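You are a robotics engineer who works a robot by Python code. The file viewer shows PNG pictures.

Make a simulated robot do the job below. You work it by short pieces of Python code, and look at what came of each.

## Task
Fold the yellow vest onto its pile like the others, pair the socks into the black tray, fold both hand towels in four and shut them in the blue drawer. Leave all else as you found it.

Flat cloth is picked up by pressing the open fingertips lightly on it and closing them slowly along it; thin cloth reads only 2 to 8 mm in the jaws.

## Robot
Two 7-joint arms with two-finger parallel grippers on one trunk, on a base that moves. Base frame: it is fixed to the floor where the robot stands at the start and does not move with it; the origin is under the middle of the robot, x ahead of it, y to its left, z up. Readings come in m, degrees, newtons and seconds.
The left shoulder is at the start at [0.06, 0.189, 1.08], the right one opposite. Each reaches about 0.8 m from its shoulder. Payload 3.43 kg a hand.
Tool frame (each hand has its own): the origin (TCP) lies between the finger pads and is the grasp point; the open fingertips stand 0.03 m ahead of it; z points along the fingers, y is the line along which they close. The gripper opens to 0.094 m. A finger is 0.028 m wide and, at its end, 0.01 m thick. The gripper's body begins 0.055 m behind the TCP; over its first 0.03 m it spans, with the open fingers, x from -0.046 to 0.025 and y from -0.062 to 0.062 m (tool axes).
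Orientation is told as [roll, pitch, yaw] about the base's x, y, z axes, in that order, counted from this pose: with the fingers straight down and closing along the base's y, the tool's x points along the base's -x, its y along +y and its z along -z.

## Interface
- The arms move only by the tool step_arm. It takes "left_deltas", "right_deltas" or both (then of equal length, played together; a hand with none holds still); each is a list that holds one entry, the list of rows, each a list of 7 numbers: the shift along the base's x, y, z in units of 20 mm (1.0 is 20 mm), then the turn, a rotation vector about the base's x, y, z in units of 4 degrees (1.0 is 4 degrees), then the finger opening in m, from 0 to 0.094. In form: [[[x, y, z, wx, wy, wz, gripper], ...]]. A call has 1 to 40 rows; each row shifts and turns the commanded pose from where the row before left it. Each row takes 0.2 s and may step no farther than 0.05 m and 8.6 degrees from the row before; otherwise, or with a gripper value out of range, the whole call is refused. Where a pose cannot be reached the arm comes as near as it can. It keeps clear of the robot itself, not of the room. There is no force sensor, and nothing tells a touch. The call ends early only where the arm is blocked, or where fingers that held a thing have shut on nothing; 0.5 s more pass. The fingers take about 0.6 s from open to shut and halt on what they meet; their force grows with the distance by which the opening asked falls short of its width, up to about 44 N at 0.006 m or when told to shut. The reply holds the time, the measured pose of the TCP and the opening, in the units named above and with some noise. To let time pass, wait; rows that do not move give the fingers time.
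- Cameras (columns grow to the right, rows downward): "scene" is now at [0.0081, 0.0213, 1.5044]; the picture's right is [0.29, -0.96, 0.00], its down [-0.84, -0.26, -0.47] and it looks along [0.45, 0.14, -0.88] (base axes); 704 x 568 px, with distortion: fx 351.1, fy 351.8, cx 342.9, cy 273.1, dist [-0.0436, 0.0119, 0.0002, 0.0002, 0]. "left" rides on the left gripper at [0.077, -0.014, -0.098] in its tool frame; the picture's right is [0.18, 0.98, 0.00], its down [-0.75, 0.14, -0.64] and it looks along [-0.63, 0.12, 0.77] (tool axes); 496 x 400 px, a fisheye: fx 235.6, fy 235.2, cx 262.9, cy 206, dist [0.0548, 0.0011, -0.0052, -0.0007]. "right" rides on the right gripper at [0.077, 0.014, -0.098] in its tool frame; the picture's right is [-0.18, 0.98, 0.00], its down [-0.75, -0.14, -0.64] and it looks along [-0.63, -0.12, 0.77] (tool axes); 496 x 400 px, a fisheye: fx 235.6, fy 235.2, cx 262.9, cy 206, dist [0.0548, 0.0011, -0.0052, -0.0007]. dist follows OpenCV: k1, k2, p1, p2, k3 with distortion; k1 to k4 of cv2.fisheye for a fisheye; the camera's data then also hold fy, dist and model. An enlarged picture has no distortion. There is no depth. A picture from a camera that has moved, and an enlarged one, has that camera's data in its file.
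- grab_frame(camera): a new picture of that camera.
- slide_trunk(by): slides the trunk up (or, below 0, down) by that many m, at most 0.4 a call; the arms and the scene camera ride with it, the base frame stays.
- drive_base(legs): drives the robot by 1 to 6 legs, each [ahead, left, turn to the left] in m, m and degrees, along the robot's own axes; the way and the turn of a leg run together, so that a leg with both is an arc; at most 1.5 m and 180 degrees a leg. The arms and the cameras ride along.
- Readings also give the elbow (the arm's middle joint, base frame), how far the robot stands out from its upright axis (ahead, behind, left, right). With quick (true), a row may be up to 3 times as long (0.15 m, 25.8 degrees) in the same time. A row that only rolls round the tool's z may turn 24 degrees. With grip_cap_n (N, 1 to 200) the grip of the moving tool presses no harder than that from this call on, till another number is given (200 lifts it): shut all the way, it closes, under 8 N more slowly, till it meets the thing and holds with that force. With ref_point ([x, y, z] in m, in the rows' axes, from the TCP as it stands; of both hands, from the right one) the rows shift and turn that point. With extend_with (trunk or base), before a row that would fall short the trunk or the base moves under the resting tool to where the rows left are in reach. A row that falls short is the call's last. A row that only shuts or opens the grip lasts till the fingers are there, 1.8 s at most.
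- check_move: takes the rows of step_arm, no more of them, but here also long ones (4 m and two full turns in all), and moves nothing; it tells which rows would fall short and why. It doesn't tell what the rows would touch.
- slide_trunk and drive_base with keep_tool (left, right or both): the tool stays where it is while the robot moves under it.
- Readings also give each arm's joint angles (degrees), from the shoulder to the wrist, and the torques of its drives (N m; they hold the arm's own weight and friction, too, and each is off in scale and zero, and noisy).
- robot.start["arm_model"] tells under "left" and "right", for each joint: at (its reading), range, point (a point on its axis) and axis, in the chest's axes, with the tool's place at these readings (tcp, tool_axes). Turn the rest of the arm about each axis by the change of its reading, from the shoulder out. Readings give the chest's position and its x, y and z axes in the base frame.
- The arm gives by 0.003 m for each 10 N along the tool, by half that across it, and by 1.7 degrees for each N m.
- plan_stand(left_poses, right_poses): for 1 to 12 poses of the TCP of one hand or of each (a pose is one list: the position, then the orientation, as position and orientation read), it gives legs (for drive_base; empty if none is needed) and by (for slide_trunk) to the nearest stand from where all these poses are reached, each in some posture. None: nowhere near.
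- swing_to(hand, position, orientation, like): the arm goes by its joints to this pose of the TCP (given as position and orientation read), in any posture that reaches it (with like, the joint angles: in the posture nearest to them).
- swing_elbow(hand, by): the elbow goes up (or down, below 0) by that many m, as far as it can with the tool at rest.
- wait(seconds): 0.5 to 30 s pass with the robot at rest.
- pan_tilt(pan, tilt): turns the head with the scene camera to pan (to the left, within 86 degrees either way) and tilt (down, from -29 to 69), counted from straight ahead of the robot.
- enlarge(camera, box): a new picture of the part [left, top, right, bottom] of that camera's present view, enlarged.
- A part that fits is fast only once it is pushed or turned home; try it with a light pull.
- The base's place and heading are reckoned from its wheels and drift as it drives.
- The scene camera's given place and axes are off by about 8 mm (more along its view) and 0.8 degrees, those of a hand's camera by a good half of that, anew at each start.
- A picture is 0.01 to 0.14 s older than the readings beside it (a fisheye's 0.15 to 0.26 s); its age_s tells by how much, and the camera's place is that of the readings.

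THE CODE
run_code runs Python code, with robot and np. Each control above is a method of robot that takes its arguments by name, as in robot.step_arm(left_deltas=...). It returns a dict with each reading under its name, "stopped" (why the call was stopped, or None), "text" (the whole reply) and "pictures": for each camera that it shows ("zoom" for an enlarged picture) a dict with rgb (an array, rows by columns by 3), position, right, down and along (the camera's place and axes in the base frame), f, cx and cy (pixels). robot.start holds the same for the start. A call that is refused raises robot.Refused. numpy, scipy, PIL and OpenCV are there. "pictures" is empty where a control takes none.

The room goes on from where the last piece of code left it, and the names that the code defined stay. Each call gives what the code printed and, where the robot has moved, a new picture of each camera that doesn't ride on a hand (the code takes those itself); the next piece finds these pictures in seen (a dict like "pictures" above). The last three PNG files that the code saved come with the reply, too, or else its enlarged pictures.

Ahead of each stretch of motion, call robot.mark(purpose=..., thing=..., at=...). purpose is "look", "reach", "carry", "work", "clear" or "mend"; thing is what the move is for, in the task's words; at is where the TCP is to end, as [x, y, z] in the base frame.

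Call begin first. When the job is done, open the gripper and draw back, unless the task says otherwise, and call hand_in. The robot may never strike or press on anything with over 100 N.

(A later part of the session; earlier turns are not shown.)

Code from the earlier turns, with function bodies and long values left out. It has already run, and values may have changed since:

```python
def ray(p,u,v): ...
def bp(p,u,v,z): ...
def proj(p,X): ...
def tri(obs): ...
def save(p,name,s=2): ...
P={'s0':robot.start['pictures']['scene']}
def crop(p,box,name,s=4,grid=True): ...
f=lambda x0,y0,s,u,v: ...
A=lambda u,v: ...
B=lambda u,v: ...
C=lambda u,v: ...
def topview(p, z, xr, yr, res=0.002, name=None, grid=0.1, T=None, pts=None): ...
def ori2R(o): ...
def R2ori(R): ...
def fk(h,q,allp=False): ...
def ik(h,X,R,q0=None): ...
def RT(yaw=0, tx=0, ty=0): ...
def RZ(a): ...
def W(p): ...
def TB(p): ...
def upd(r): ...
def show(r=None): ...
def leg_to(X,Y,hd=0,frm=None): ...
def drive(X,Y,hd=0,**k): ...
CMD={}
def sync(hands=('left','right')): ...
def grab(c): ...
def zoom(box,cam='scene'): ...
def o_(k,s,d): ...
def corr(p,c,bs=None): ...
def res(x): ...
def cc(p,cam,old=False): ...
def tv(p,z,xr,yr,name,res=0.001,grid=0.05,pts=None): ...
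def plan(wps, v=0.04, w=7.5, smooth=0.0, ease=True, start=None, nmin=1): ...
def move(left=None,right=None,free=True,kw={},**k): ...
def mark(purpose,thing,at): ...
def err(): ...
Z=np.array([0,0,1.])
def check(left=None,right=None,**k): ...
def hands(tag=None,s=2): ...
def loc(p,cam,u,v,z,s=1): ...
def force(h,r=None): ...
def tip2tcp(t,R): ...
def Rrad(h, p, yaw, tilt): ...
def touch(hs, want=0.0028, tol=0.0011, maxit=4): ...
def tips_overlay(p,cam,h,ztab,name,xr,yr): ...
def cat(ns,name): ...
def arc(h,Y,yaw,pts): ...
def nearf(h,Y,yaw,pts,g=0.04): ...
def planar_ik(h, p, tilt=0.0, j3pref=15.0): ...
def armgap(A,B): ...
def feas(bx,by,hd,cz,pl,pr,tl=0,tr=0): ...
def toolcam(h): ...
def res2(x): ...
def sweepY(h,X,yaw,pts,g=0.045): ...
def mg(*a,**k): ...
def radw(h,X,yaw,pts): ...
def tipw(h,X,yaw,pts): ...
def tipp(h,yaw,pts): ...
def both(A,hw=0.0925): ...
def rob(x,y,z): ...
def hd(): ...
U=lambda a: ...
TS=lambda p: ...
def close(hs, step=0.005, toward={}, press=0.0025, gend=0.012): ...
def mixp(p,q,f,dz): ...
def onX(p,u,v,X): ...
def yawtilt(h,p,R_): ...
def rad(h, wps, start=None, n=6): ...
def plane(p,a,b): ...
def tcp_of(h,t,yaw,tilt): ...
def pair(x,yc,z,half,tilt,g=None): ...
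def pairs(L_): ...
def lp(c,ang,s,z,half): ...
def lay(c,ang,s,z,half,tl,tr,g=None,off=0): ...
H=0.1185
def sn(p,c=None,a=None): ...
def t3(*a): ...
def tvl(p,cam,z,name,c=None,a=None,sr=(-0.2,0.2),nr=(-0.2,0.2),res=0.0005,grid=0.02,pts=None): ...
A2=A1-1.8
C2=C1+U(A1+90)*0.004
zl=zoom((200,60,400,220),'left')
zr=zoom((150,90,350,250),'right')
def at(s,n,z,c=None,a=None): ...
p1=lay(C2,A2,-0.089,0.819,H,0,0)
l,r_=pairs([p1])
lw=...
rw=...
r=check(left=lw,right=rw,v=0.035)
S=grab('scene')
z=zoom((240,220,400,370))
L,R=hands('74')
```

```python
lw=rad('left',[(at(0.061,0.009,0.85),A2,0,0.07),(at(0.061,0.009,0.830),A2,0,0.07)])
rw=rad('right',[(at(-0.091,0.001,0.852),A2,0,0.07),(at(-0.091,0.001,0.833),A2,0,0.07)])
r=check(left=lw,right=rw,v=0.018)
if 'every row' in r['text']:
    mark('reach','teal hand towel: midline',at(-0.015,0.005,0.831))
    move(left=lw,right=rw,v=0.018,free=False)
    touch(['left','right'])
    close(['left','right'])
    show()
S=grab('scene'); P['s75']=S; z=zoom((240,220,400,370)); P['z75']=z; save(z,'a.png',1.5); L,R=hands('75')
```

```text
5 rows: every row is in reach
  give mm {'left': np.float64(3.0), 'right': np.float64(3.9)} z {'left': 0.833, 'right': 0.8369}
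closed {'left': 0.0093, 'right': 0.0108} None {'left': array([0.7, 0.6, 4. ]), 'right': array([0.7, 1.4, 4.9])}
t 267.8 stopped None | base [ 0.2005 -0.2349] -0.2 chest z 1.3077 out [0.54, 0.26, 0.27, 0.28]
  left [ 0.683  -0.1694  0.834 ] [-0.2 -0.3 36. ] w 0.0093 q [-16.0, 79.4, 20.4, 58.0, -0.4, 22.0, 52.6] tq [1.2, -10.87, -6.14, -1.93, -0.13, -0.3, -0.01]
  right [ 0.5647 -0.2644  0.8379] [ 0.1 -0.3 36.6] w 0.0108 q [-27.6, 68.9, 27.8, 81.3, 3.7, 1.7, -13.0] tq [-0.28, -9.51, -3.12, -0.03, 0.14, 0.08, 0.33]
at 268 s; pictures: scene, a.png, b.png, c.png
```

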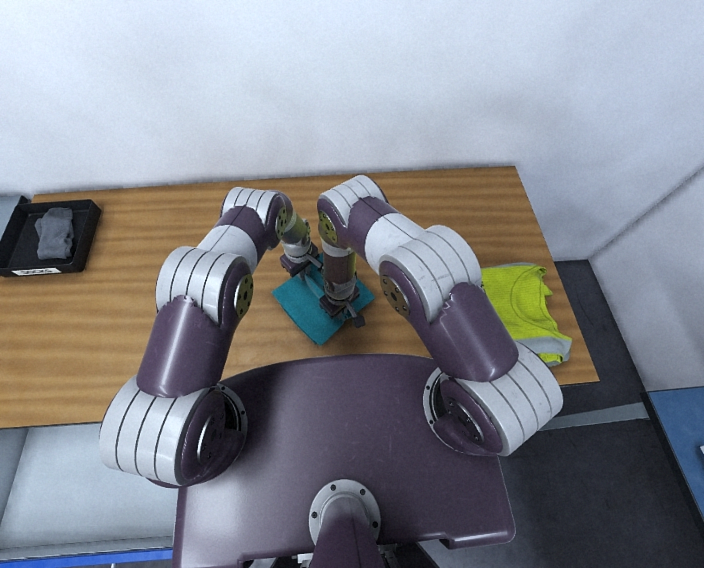

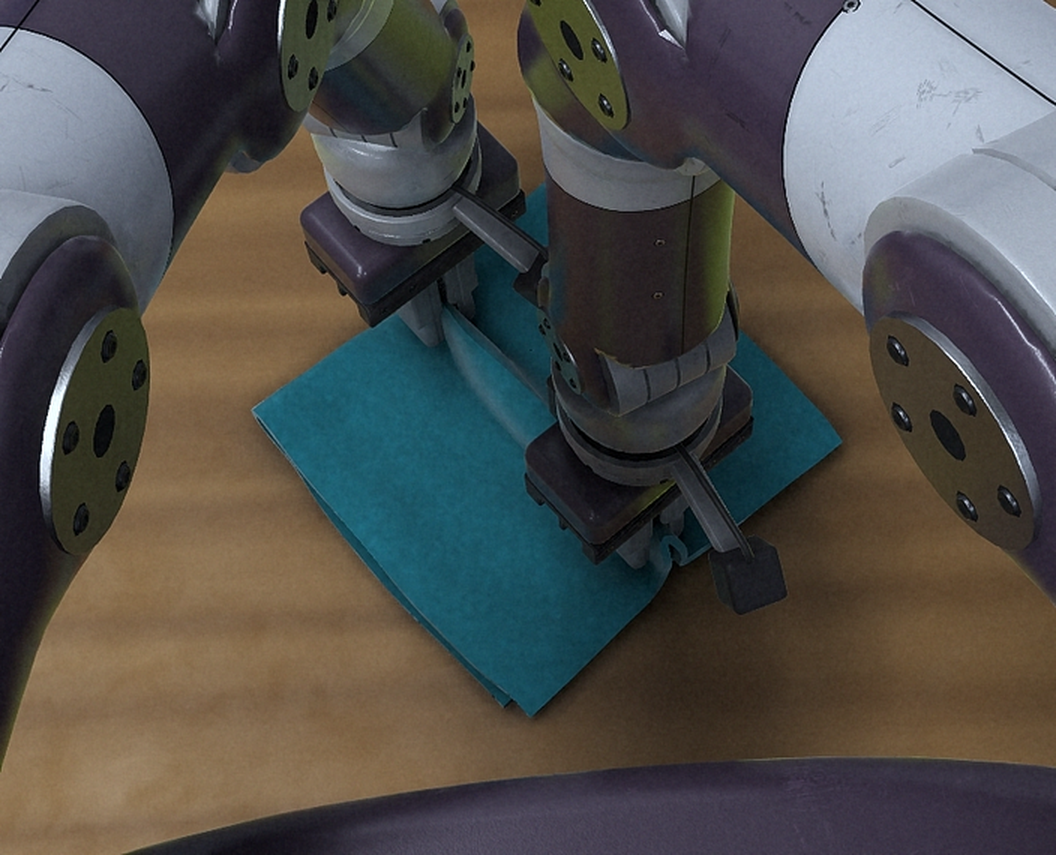

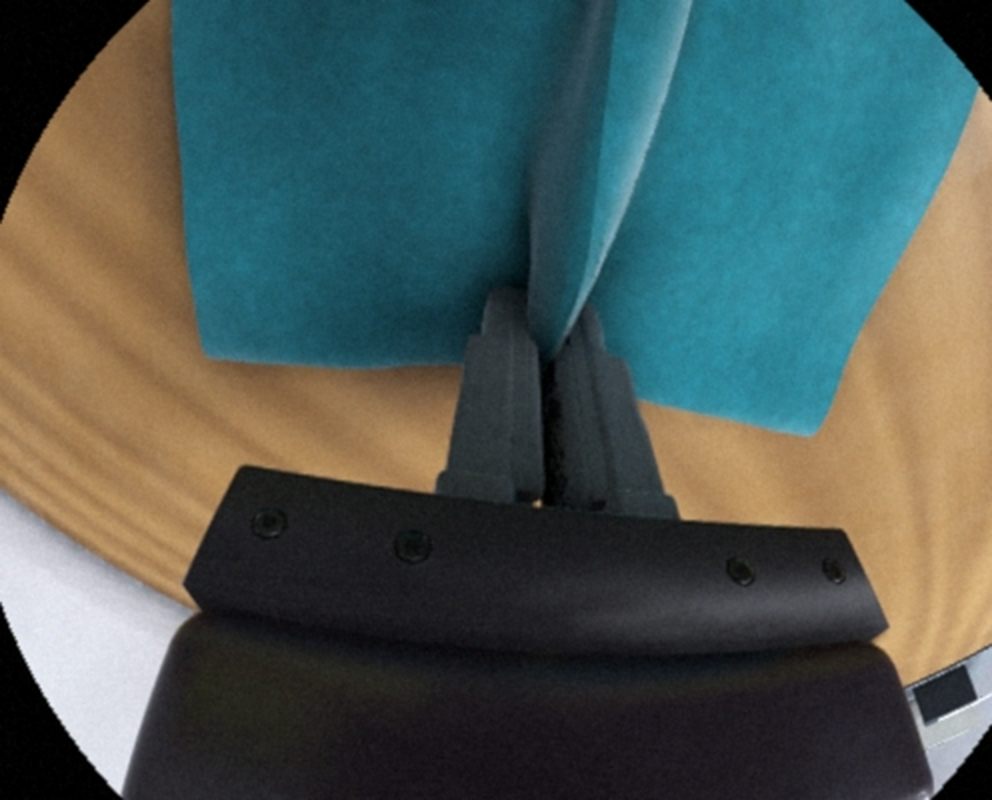

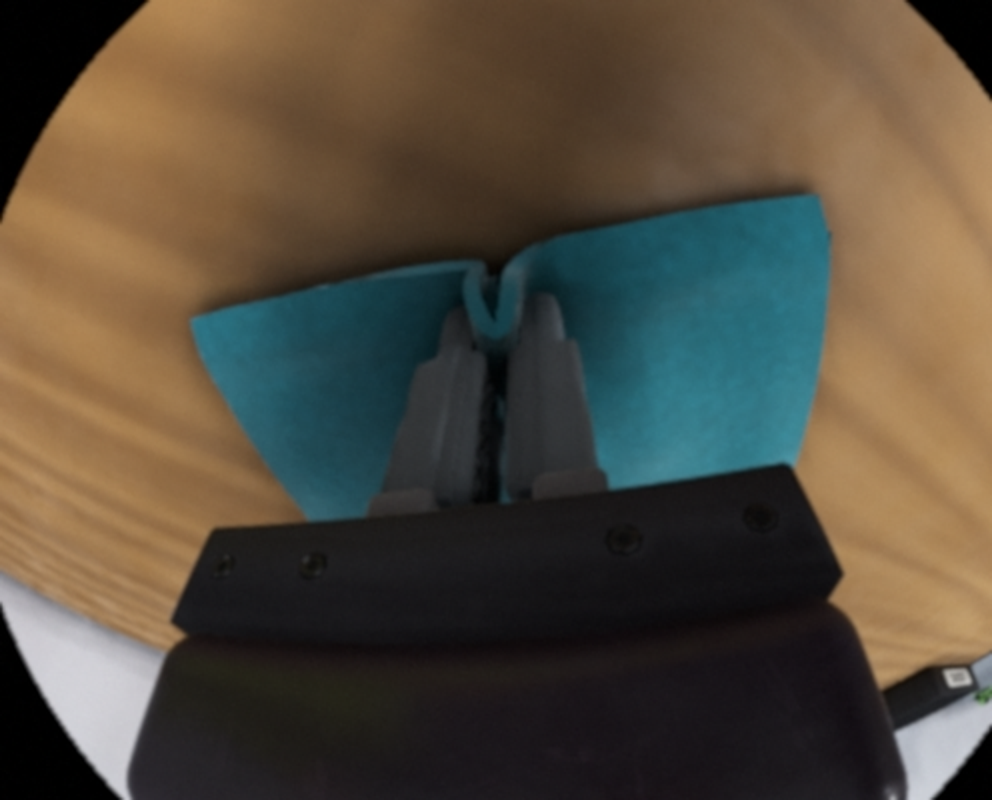

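```python
m0=(CMD['left'][0]+CMD['right'][0])/2; dv=CMD['left'][0]-CMD['right'][0]; half2=np.linalg.norm(dv[:2])/2; a0=np.degrees(np.arctan2(dv[1],dv[0])); print(m0,half2,a0)
def duo(m,ang,half,tl=0,tr=0,g=None,dyaw=0):
    # m: mid fingertip point; ang: direction from right hand to left hand
    out={}
    for h,sg,t in (('left',1,tl),('right',-1,tr)):
        q=np.array(m,float)+U(ang)*sg*half+Z*(0.0015 if h=='right' else -0.0015); out[h]=(tcp_of(h,q,ang+dyaw,t),ang+dyaw,t,g)
    return out
dy=A2-a0; half2=0.0755
e=rob(0.42,0,0)
pts=[duo([m0[0],m0[1],0.87],a0,half2,dyaw=dy),duo([m0[0],m0[1],0.95],a0+4,half2,dyaw=dy),duo([e[0],e[1],1.0],hd()+90,half2,dyaw=dy)]
l,r_=pairs(pts); r=check(left=l,right=r_,v=0.028,w=6)
if 'every row' in r['text']:
    mark('work','teal hand towel: second fold',[e[0],e[1],1.03])
    move(left=l,right=r_,v=0.028,w=6,smooth=0.5,free=False); show()
S=grab('scene'); P['s76']=S; z=zoom((240,190,400,340)); P['z76']=z; save(z,'a.png',1.5); L,R=hands('76')
```

```text
[ 0.6231 -0.218   0.8315] 0.07610519036176178 39.01278750418334
15 rows: every row is in reach
t 271.4 stopped None | base [ 0.2006 -0.2348] -0.2 chest z 1.3076 out [0.48, 0.26, 0.27, 0.27]
  left [ 0.6209 -0.1596  1.0272] [ 0.  -0.5 86.9] w 0.009 q [-17.5, 35.4, 29.3, 94.7, -1.5, 20.7, 105.9] tq [1.0, -12.33, -9.22, -2.98, 0.29, 0.15, 0.3]
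  right [ 0.621  -0.3115  1.0295] [ 0.1  0.  87. ] w 0.009 q [-17.5, 38.5, 22.7, 99.0, -0.1, 19.8, -69.5] tq [-0.68, -18.18, -8.7, -2.0, -0.22, 0.1, -0.07]
at 272 s; pictures: scene, a.png, b.png, c.png
```

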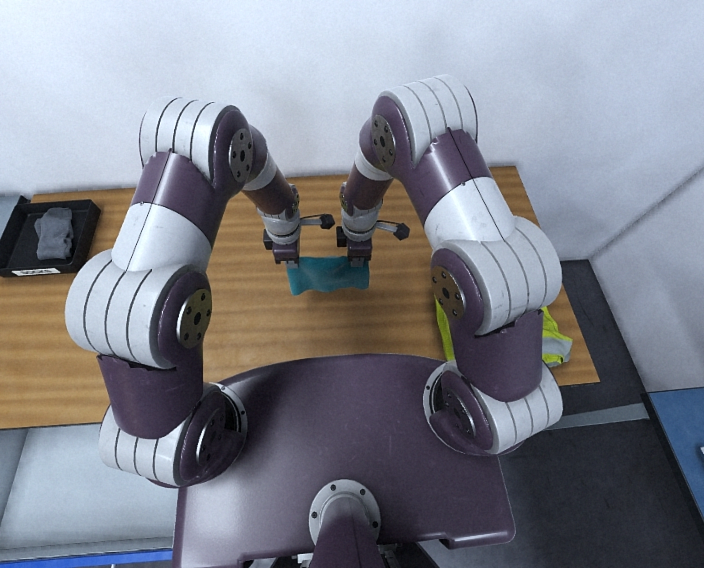

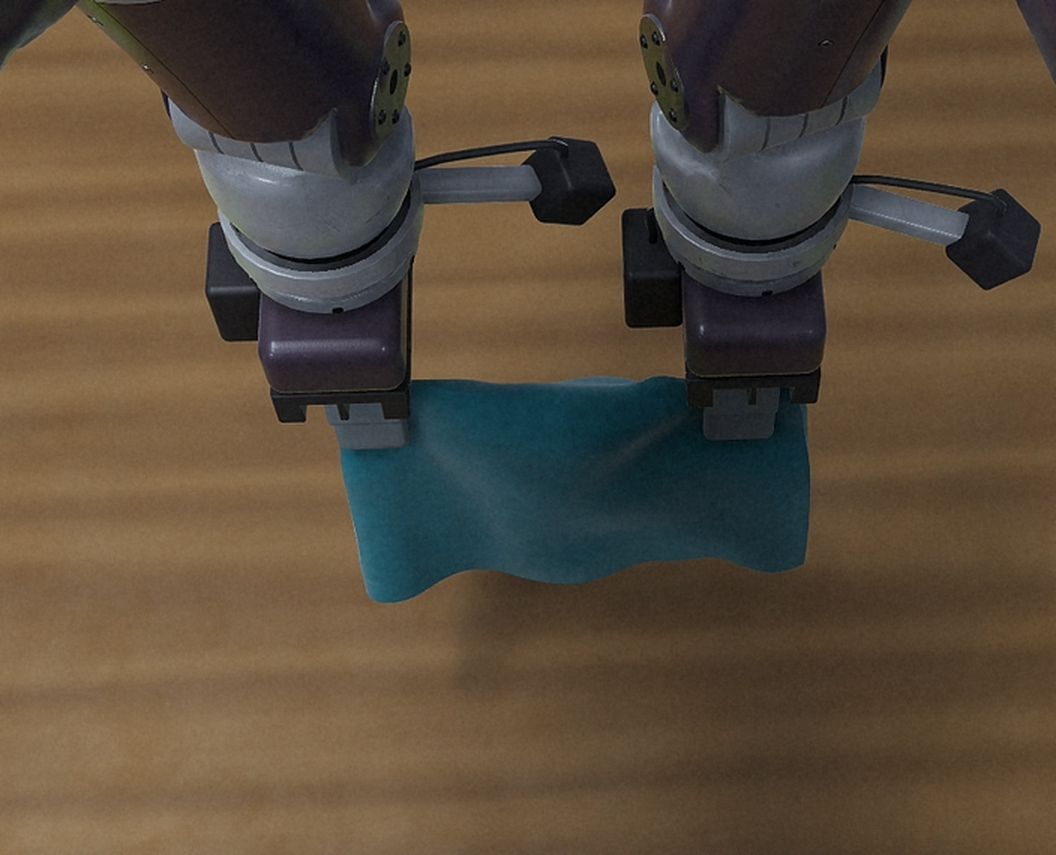

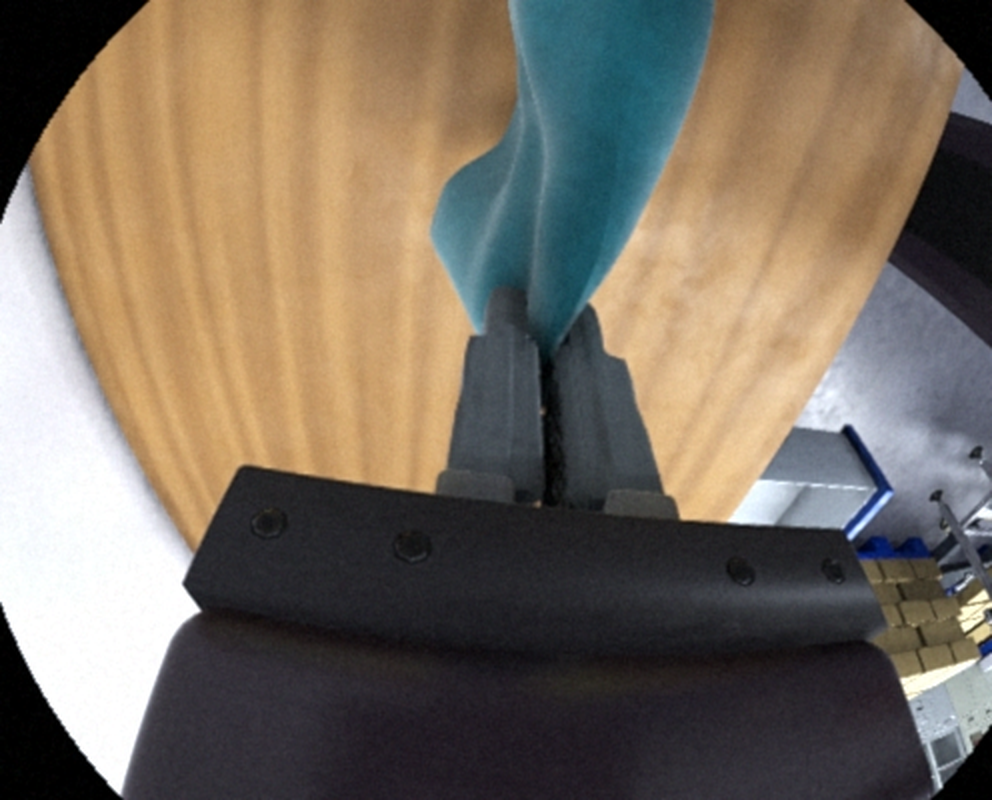

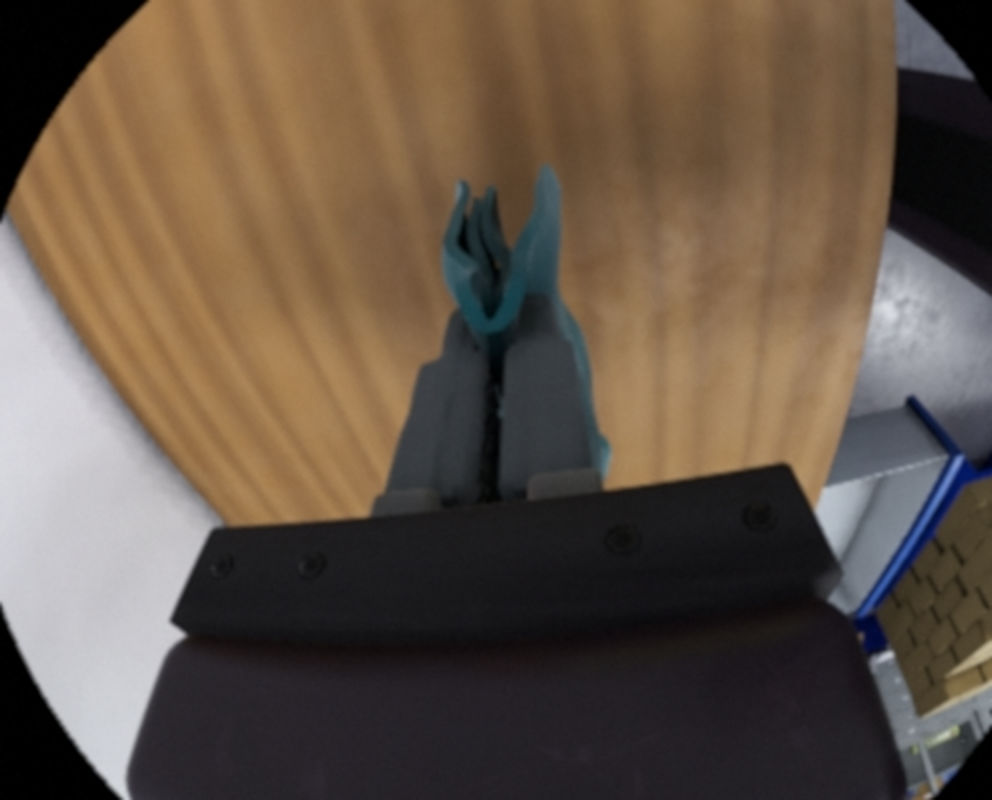

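```python
mark('carry','teal hand towel to the blue drawer',[0.21,0.53,0.9])
r=drive(-0.21,0.525,0); print(r['stopped']); show()
S=grab('scene'); P['s77']=S; save(S,'a.png',2); L,R=hands('77')
```

```text
None
t 276.8 stopped None | base [-0.2151  0.5439] 0.0 chest z 1.3077 out [0.48, 0.26, 0.27, 0.27]
  left [0.2103 0.6208 1.0271] [ 0.1 -0.6 86.9] w 0.009 q [-17.5, 35.4, 29.2, 94.7, -1.5, 20.7, 106.0] tq [0.55, -13.25, -8.78, -2.4, 0.18, 0.01, 0.33]
  right [0.2106 0.4692 1.0292] [ 0.1  0.  87.2] w 0.009 q [-17.5, 38.5, 22.7, 99.0, -0.1, 19.8, -69.7] tq [-0.54, -19.39, -8.69, -1.89, -0.07, 0.07, -0.09]
at 277 s; pictures: scene, a.png, b.png, c.png
```

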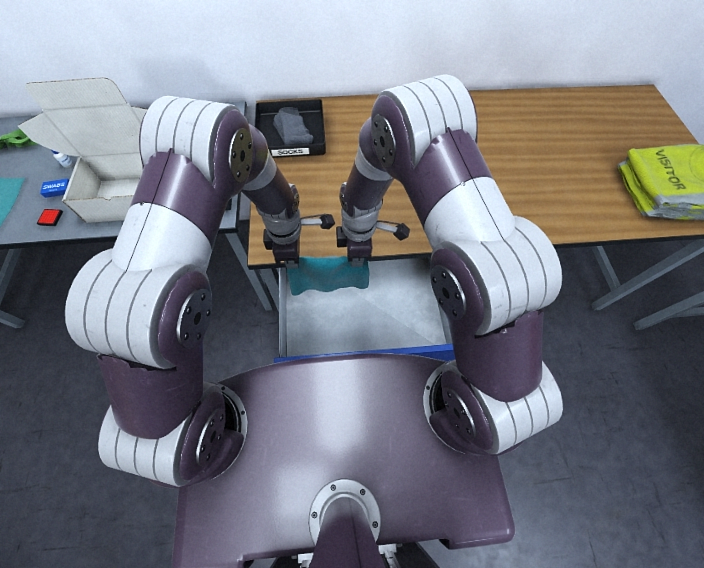

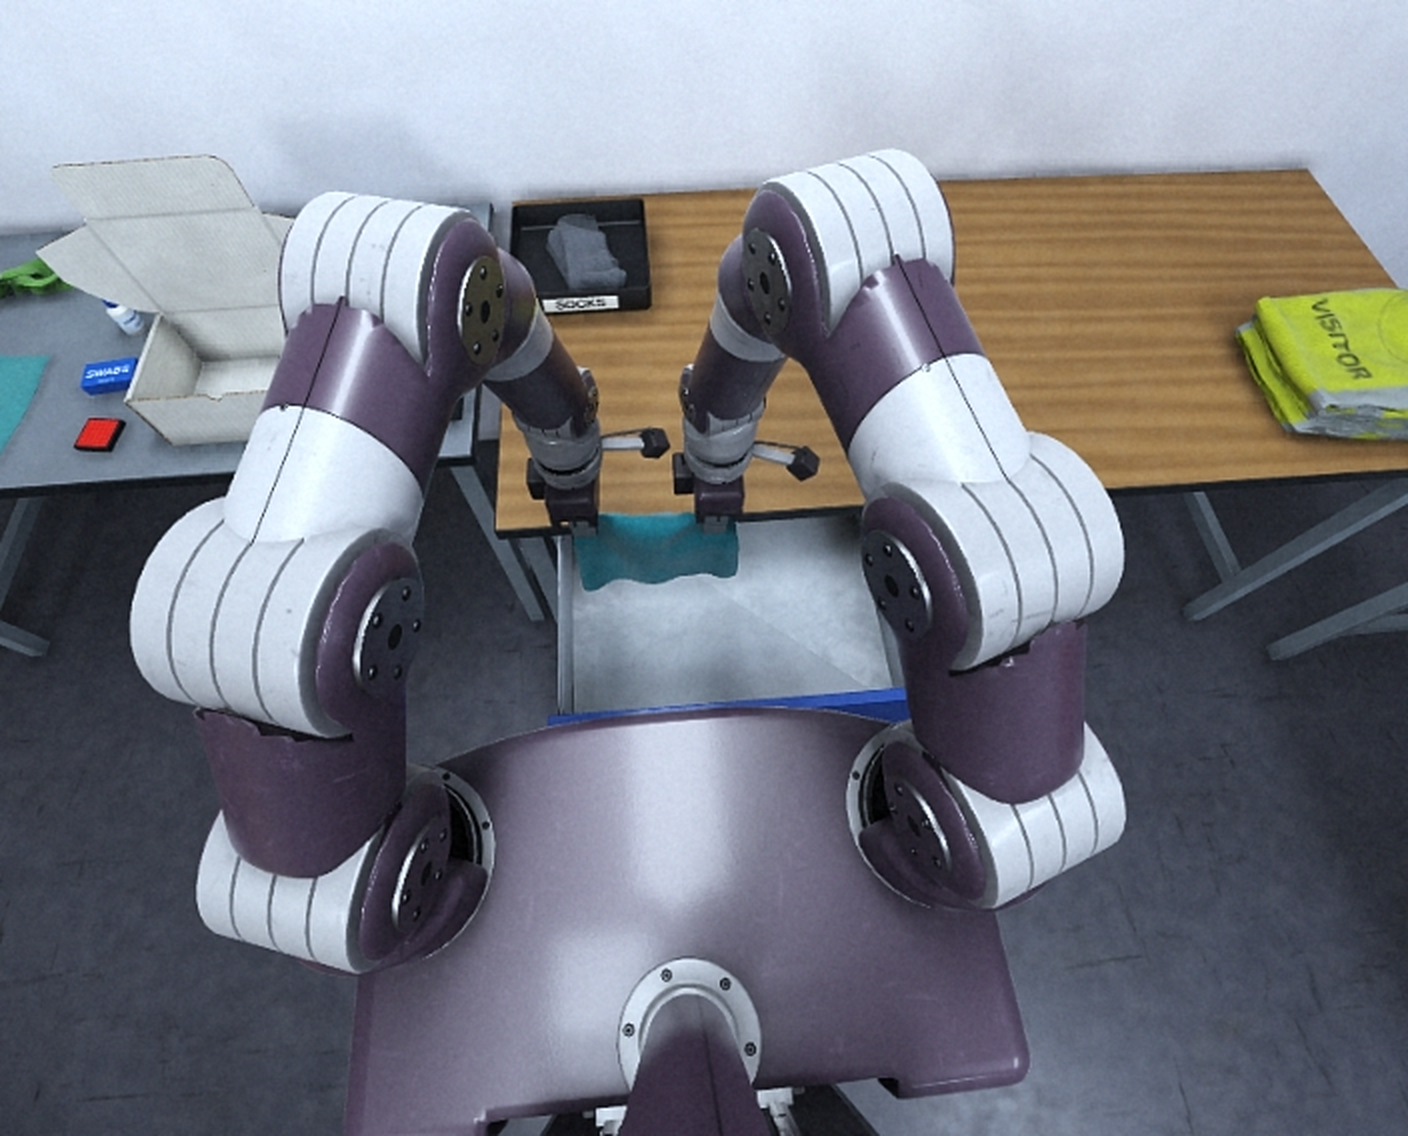

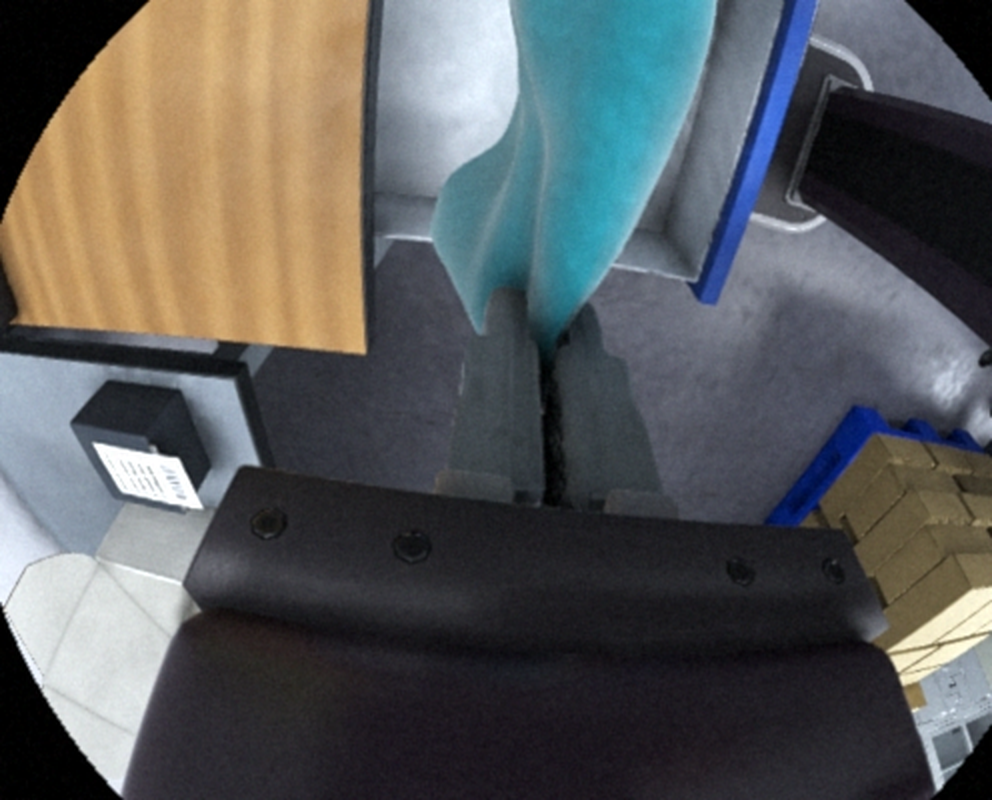

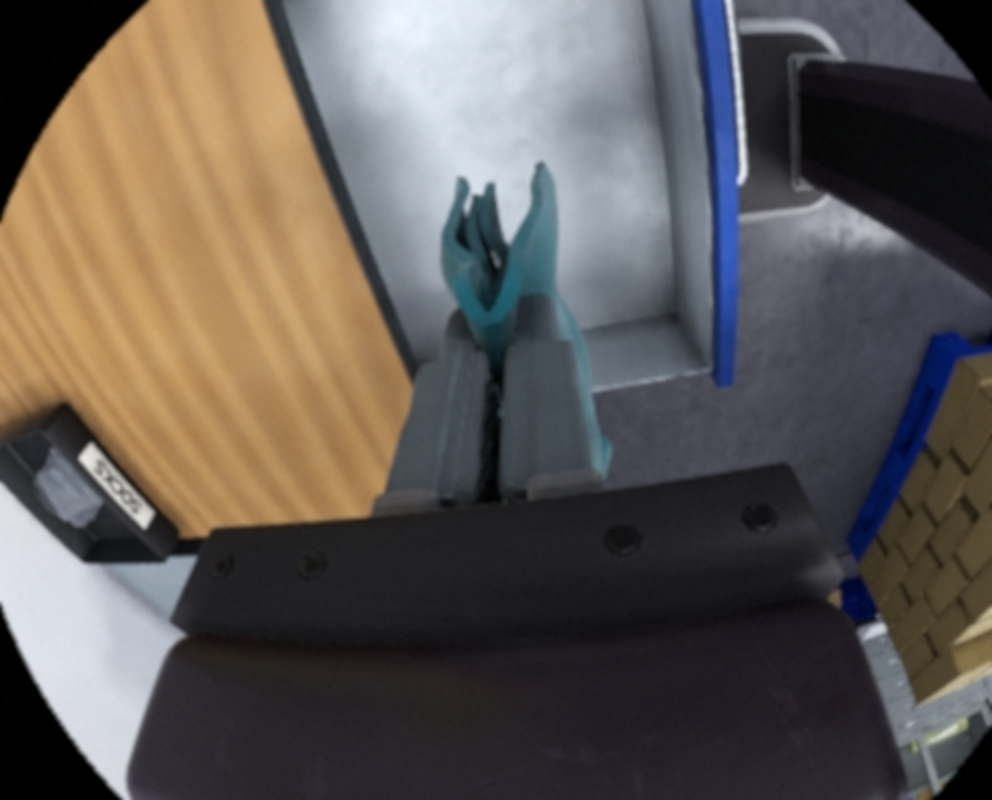

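```python
def T3(*a):
    o=t3(*a); return np.round(TB(o[0]),3),np.round(o[1],3)
print('floor FL',T3((L,'left',664,232,2),(R,'right',676,314,2)))
print('wall top FL',T3((L,'left',696,280,2),(R,'right',710,371,2)))
print('panel top L inner',T3((L,'left',698,302,2),(R,'right',718,387,2),(S,'scene',549,717,2)))
print('table FL',T3((L,'left',365,353,2),(S,'scene',495,531,2)))
for zz in (0.74,0.75,0.76):
    print(zz,'left wall',loc(S,'scene',559,700,zz,2).round(3),loc(S,'scene',558,545,zz,2).round(3),'right wall',loc(S,'scene',903,660,zz,2).round(3),'panel',loc(S,'scene',549,717,zz,2).round(3),loc(S,'scene',900,688,zz,2).round(3))
for zz in (0.62,0.63,0.64):
    print(zz,'floor L',loc(S,'scene',574,700,zz,2).round(3),'floor R',loc(S,'scene',893,685,zz,2).round(3),loc(S,'scene',880,625,zz,2).round(3))
print('table edge',loc(S,'scene',495,531,0.8,2).round(3),loc(S,'scene',850,506,0.8,2).round(3),loc(S,'scene',1300,476,0.8,2).round(3))
z=zoom((260,240,470,380)); save(z,'a.png',1.8)
zl=zoom((170,20,440,190),'left'); save(zl,'b.png',1.8)
```

```text
floor FL (array([0.063, 0.691, 0.639]), array([0.012, 0.012]))
wall top FL (array([0.061, 0.693, 0.757]), array([0.009, 0.009]))
panel top L inner (array([0.057, 0.705, 0.769]), array([0.009, 0.008, 0.002]))
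table FL (array([0.324, 0.772, 0.82 ]), array([0.003, 0.003]))
0.74 left wall [0.087 0.693 0.74 ] [0.338 0.692 0.74 ] right wall [0.101 0.187 0.74 ] panel [0.064 0.708 0.74 ] [0.06  0.201 0.74 ]
0.75 left wall [0.085 0.692 0.75 ] [0.332 0.691 0.75 ] right wall [0.098 0.191 0.75 ] panel [0.061 0.706 0.75 ] [0.057 0.205 0.75 ]
0.76 left wall [0.082 0.69  0.76 ] [0.327 0.689 0.76 ] right wall [0.095 0.195 0.76 ] panel [0.059 0.704 0.76 ] [0.055 0.208 0.76 ]
0.62 floor L [0.119 0.687 0.62 ] floor R [0.097 0.17  0.62 ] [0.201 0.169 0.62 ]
0.63 floor L [0.117 0.686 0.63 ] floor R [0.094 0.174 0.63 ] [0.197 0.172 0.63 ]
0.64 floor L [0.114 0.685 0.64 ] floor R [0.091 0.177 0.64 ] [0.194 0.176 0.64 ]
table edge [0.338 0.778 0.8  ] [0.334 0.233 0.8  ] [ 0.327 -0.52   0.8  ]
at 277 s; pictures: a.png, b.png
```

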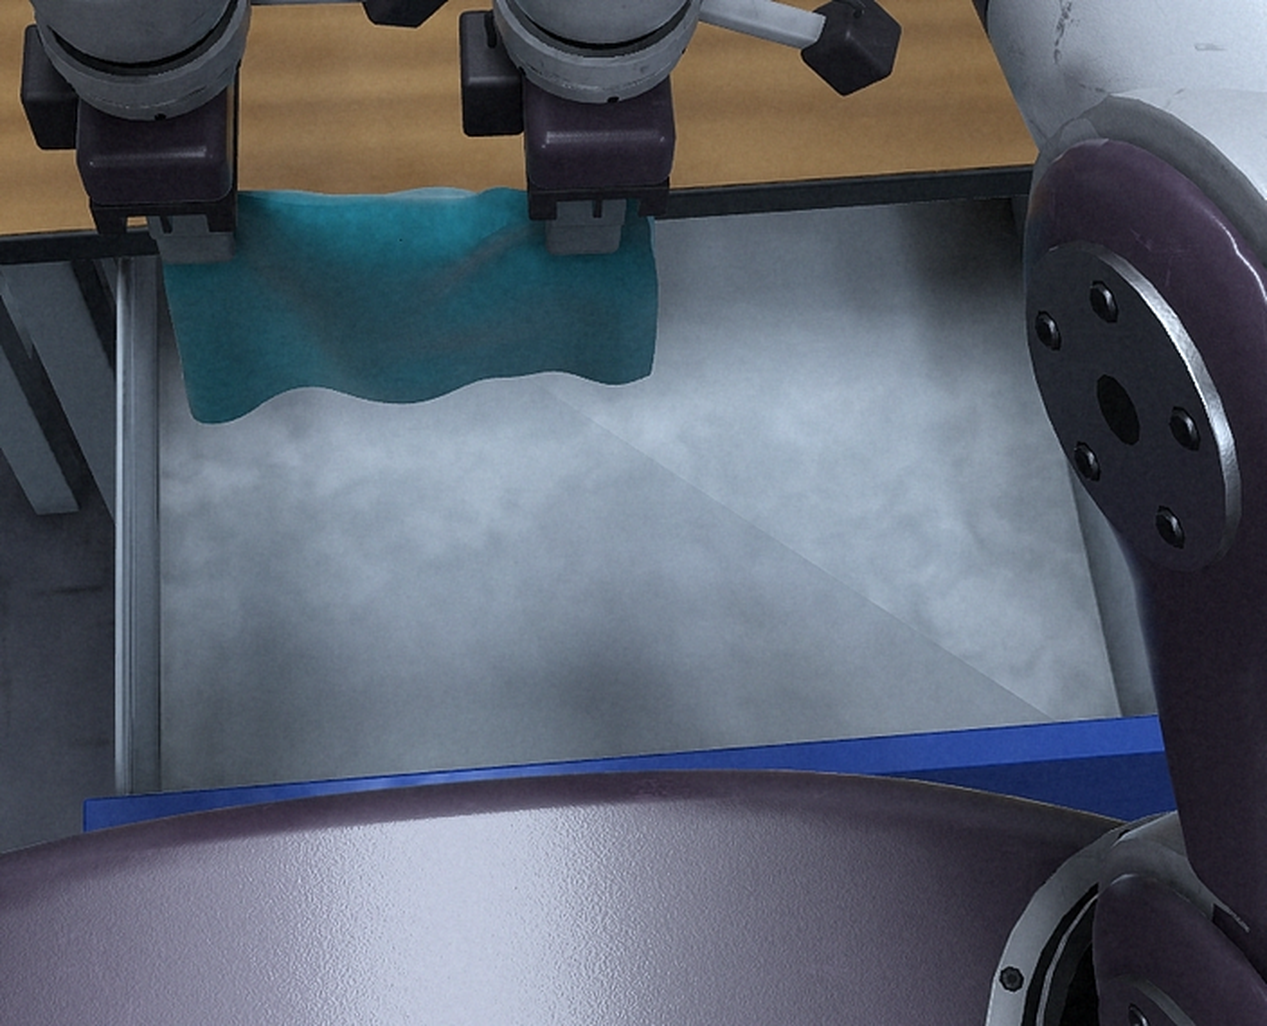

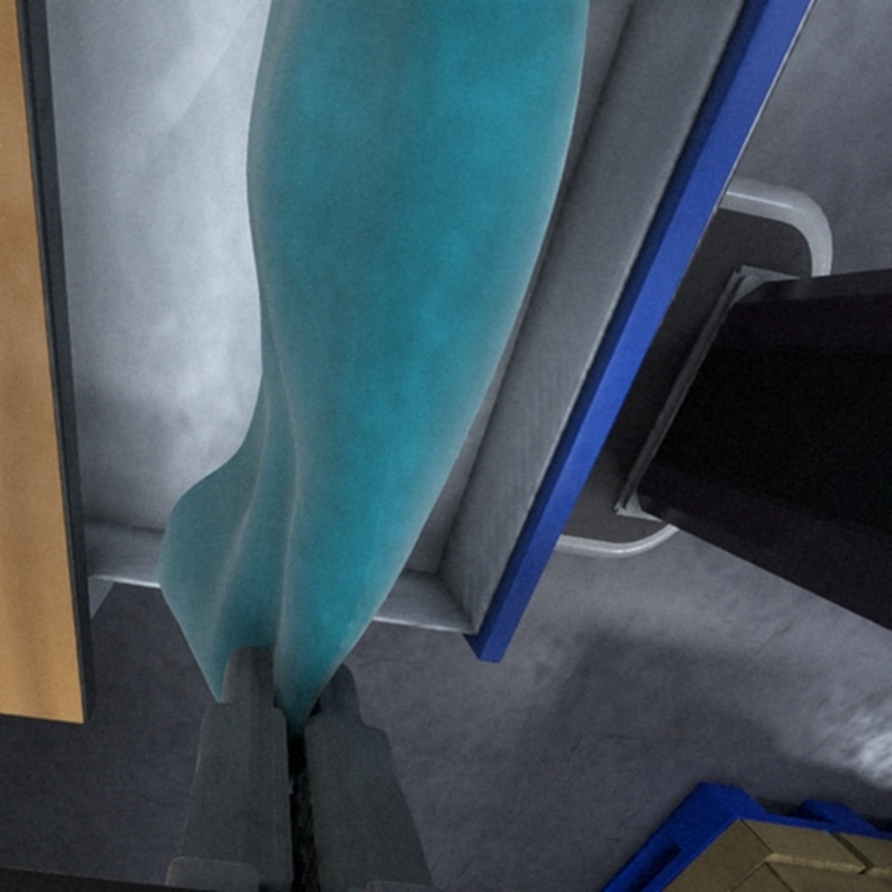

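```python
mark('carry','teal hand towel into the blue drawer',[0.155,0.537,0.685])
upd(robot.slide_trunk(by=-0.14)); sync()
Yc=0.537; dy=-3
pts=[duo([0.265,Yc,0.83],90,half2,10,10,dyaw=dy),duo([0.292,Yc,0.778],90,half2,14,14,dyaw=dy),duo([0.275,Yc,0.744],90,half2,14,14,dyaw=dy),duo([0.225,Yc,0.722],90,half2,13,13,dyaw=dy),duo([0.178,Yc,0.684],90,half2,10,10,dyaw=dy),duo([0.158,Yc,0.658],90,half2,8,8,dyaw=dy)]
l,r_=pairs(pts); r=check(left=l,right=r_,v=0.025)
if 'every row' in r['text']:
    move(left=l,right=r_,v=0.025,smooth=0.3); print(err())
show()
S=grab('scene'); P['s78']=S; z=zoom((250,220,490,380)); save(z,'a.png',1.6); L,R=hands('78')
```

```text
14 rows: every row is in reach
{'left': array([0.5, 0.6, 0.1]), 'right': array([ 0.3,  0. , -0. ])}
t 282.3 stopped None | base [-0.215   0.5438] 0.0 chest z 1.1661 out [0.42, 0.26, 0.27, 0.27]
  left [0.1546 0.6146 0.6863] [-7.8  2.6 87. ] w 0.009 q [-21.2, 66.3, 36.1, 83.7, 0.1, -14.3, 108.4] tq [0.37, -12.54, -5.99, -0.61, -0.05, -0.02, 0.13]
  right [0.1543 0.4602 0.6892] [-7.6 -2.9 87.2] w 0.009 q [-18.9, 65.5, 36.5, 85.1, 0.7, -15.2, -68.9] tq [-0.03, -18.32, -5.65, -0.68, -0.05, -0.01, 0.18]
at 282 s; pictures: scene, a.png, b.png, c.png
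```

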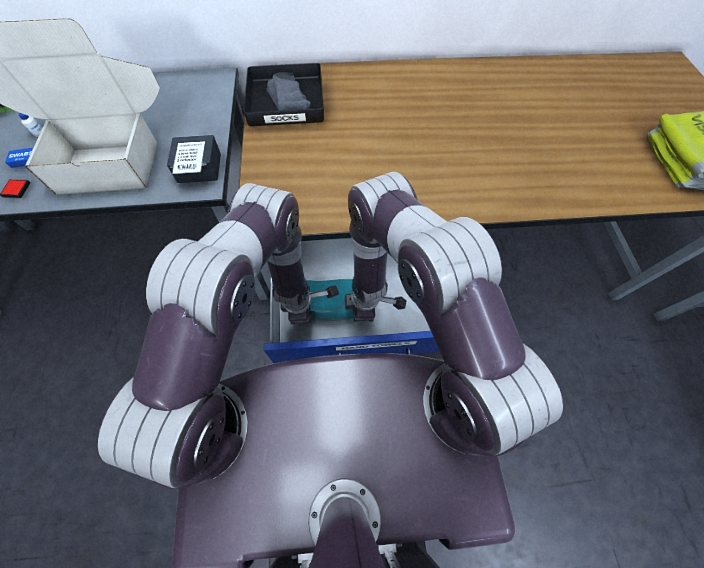

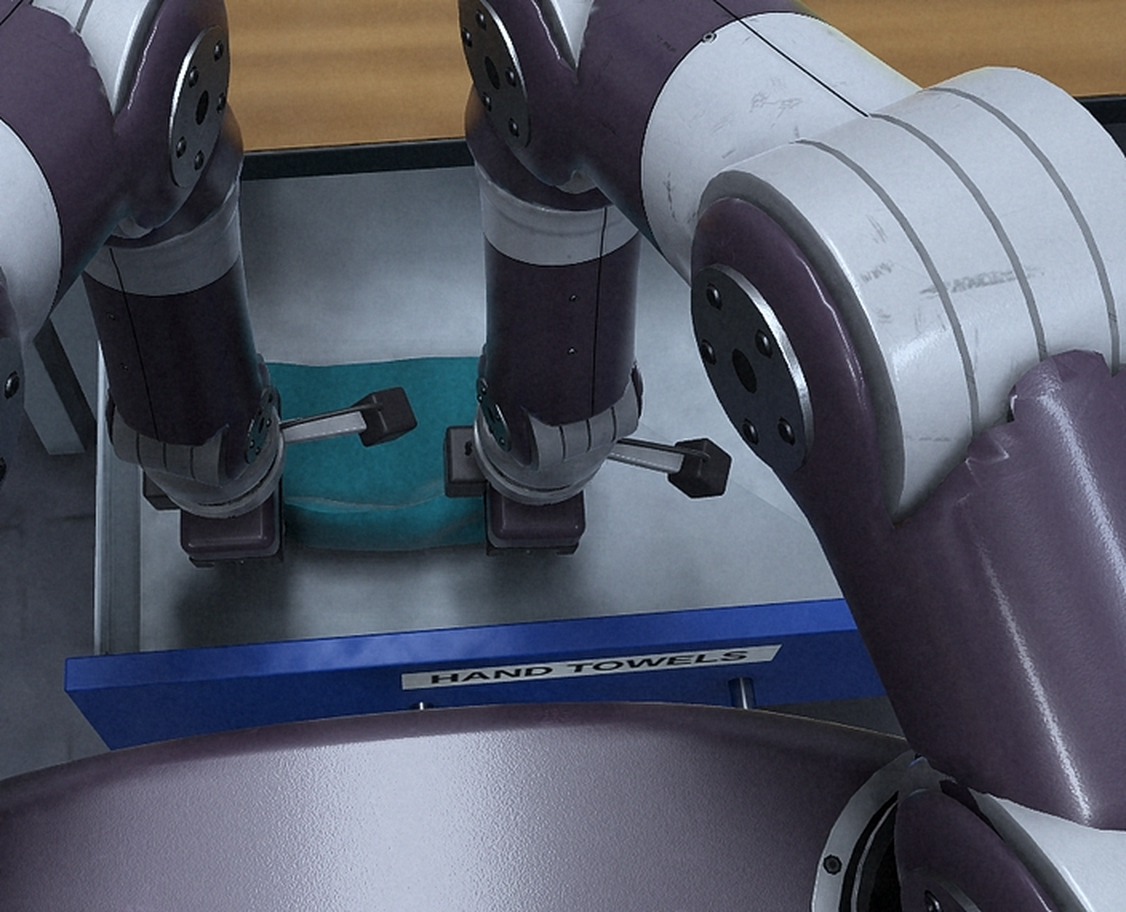

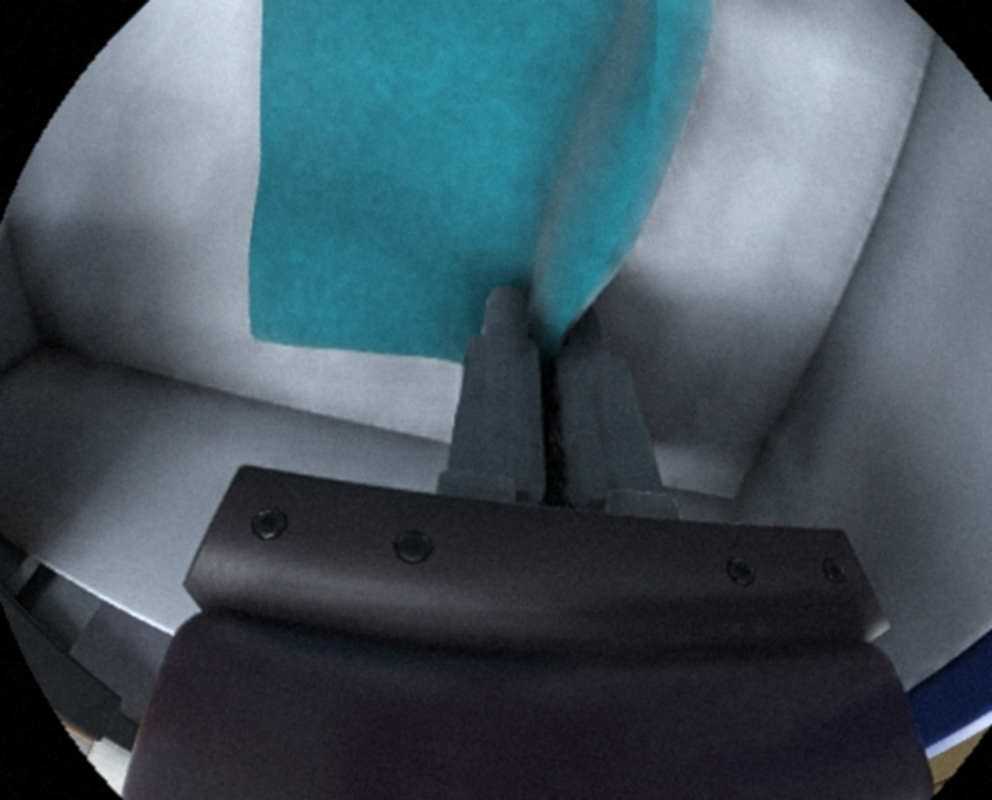

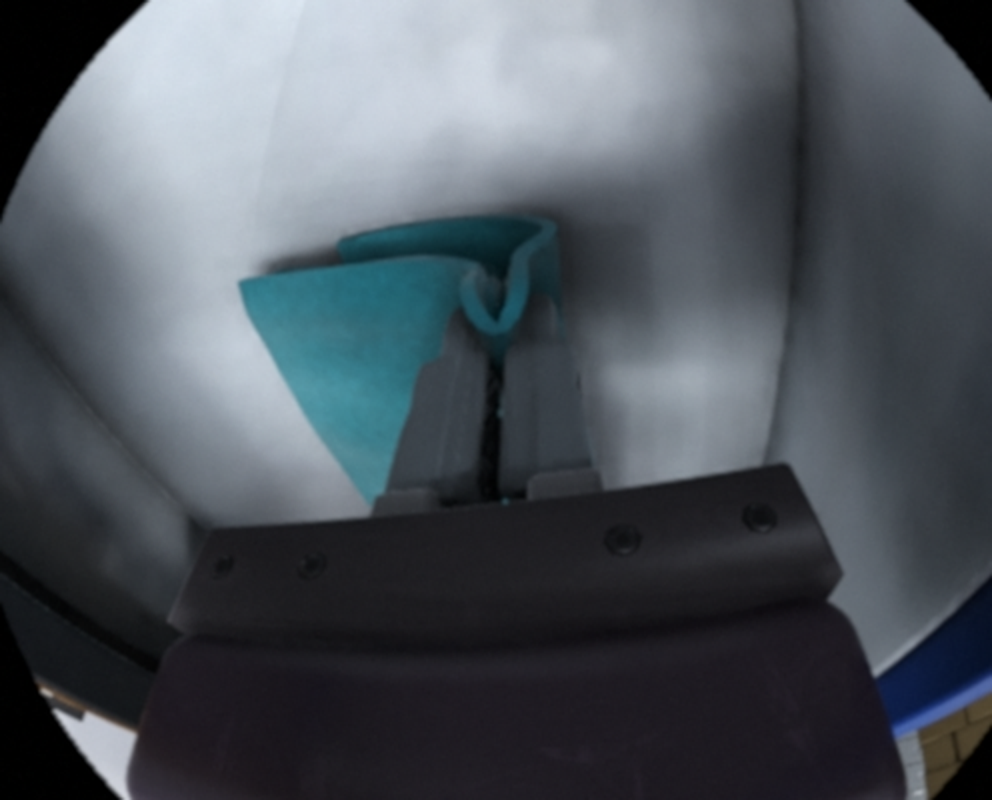

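```python
print('R',[loc(R,'right',u,v,zz,2).round(3) for u,v,zz in ((240,283,0.642),(338,247,0.63),(555,228,0.635),(470,217,0.63),(495,330,0.675),(265,268,0.635))])
print('L',[loc(L,'left',u,v,zz,2).round(3) for u,v,zz in ((252,339,0.642),(262,100,0.642),(460,360,0.645),(712,10,0.64),(735,496,0.625),(930,45,0.625))])
print('S',[loc(z,'scene',u,v,zz,1.6).round(3) for u,v,zz in ((300,365,0.642),(450,357,0.642),(390,550,0.635),(390,510,0.665))])
zr=zoom((100,80,320,220),'right'); save(zr,'c.png',2)
```

```text
R [array([0.267, 0.429, 0.642]), array([0.223, 0.431, 0.63 ]), array([0.141, 0.44 , 0.635]), array([0.169, 0.433, 0.63 ]), array([0.157, 0.452, 0.675]), array([0.257, 0.429, 0.635])]
L [array([0.274, 0.648, 0.642]), array([0.258, 0.555, 0.642]), array([0.183, 0.639, 0.645]), array([0.128, 0.514, 0.64 ]), array([0.047, 0.699, 0.625]), array([0.049, 0.491, 0.625])]
S [array([0.276, 0.581, 0.642]), array([0.273, 0.484, 0.642]), array([0.148, 0.533, 0.635]), array([0.162, 0.532, 0.665])]
at 282 s; pictures: c.png
```

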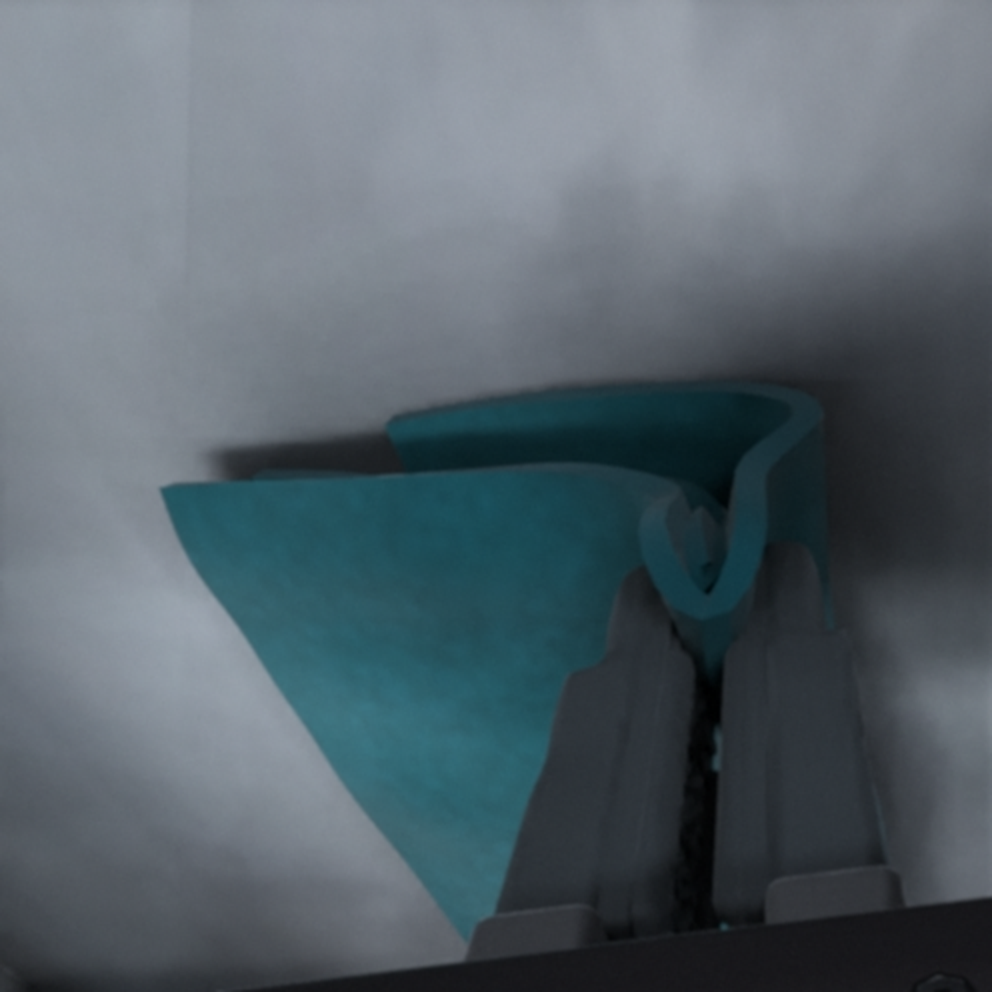

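```python
pts=[duo([0.168,Yc,0.695],90,half2,10,10,dyaw=dy),duo([0.172,Yc,0.718],90,half2,14,14,dyaw=dy)]
l,r_=pairs(pts); r=check(left=l,right=r_,v=0.02)
if 'every row' in r['text']:
    mark('mend','teal hand towel: even the layers',[0.172,Yc,0.748])
    move(left=l,right=r_,v=0.02,free=False); print(err())
S=grab('scene'); P['s79']=S; z=zoom((250,220,490,380)); save(z,'a.png',1.6); L,R=hands('79')
```

```text
5 rows: every row is in reach
{'left': array([0.4, 0. , 0.6]), 'right': array([ 0. , -0.9, -0. ])}
at 284 s; pictures: scene, a.png, b.png, c.png
```

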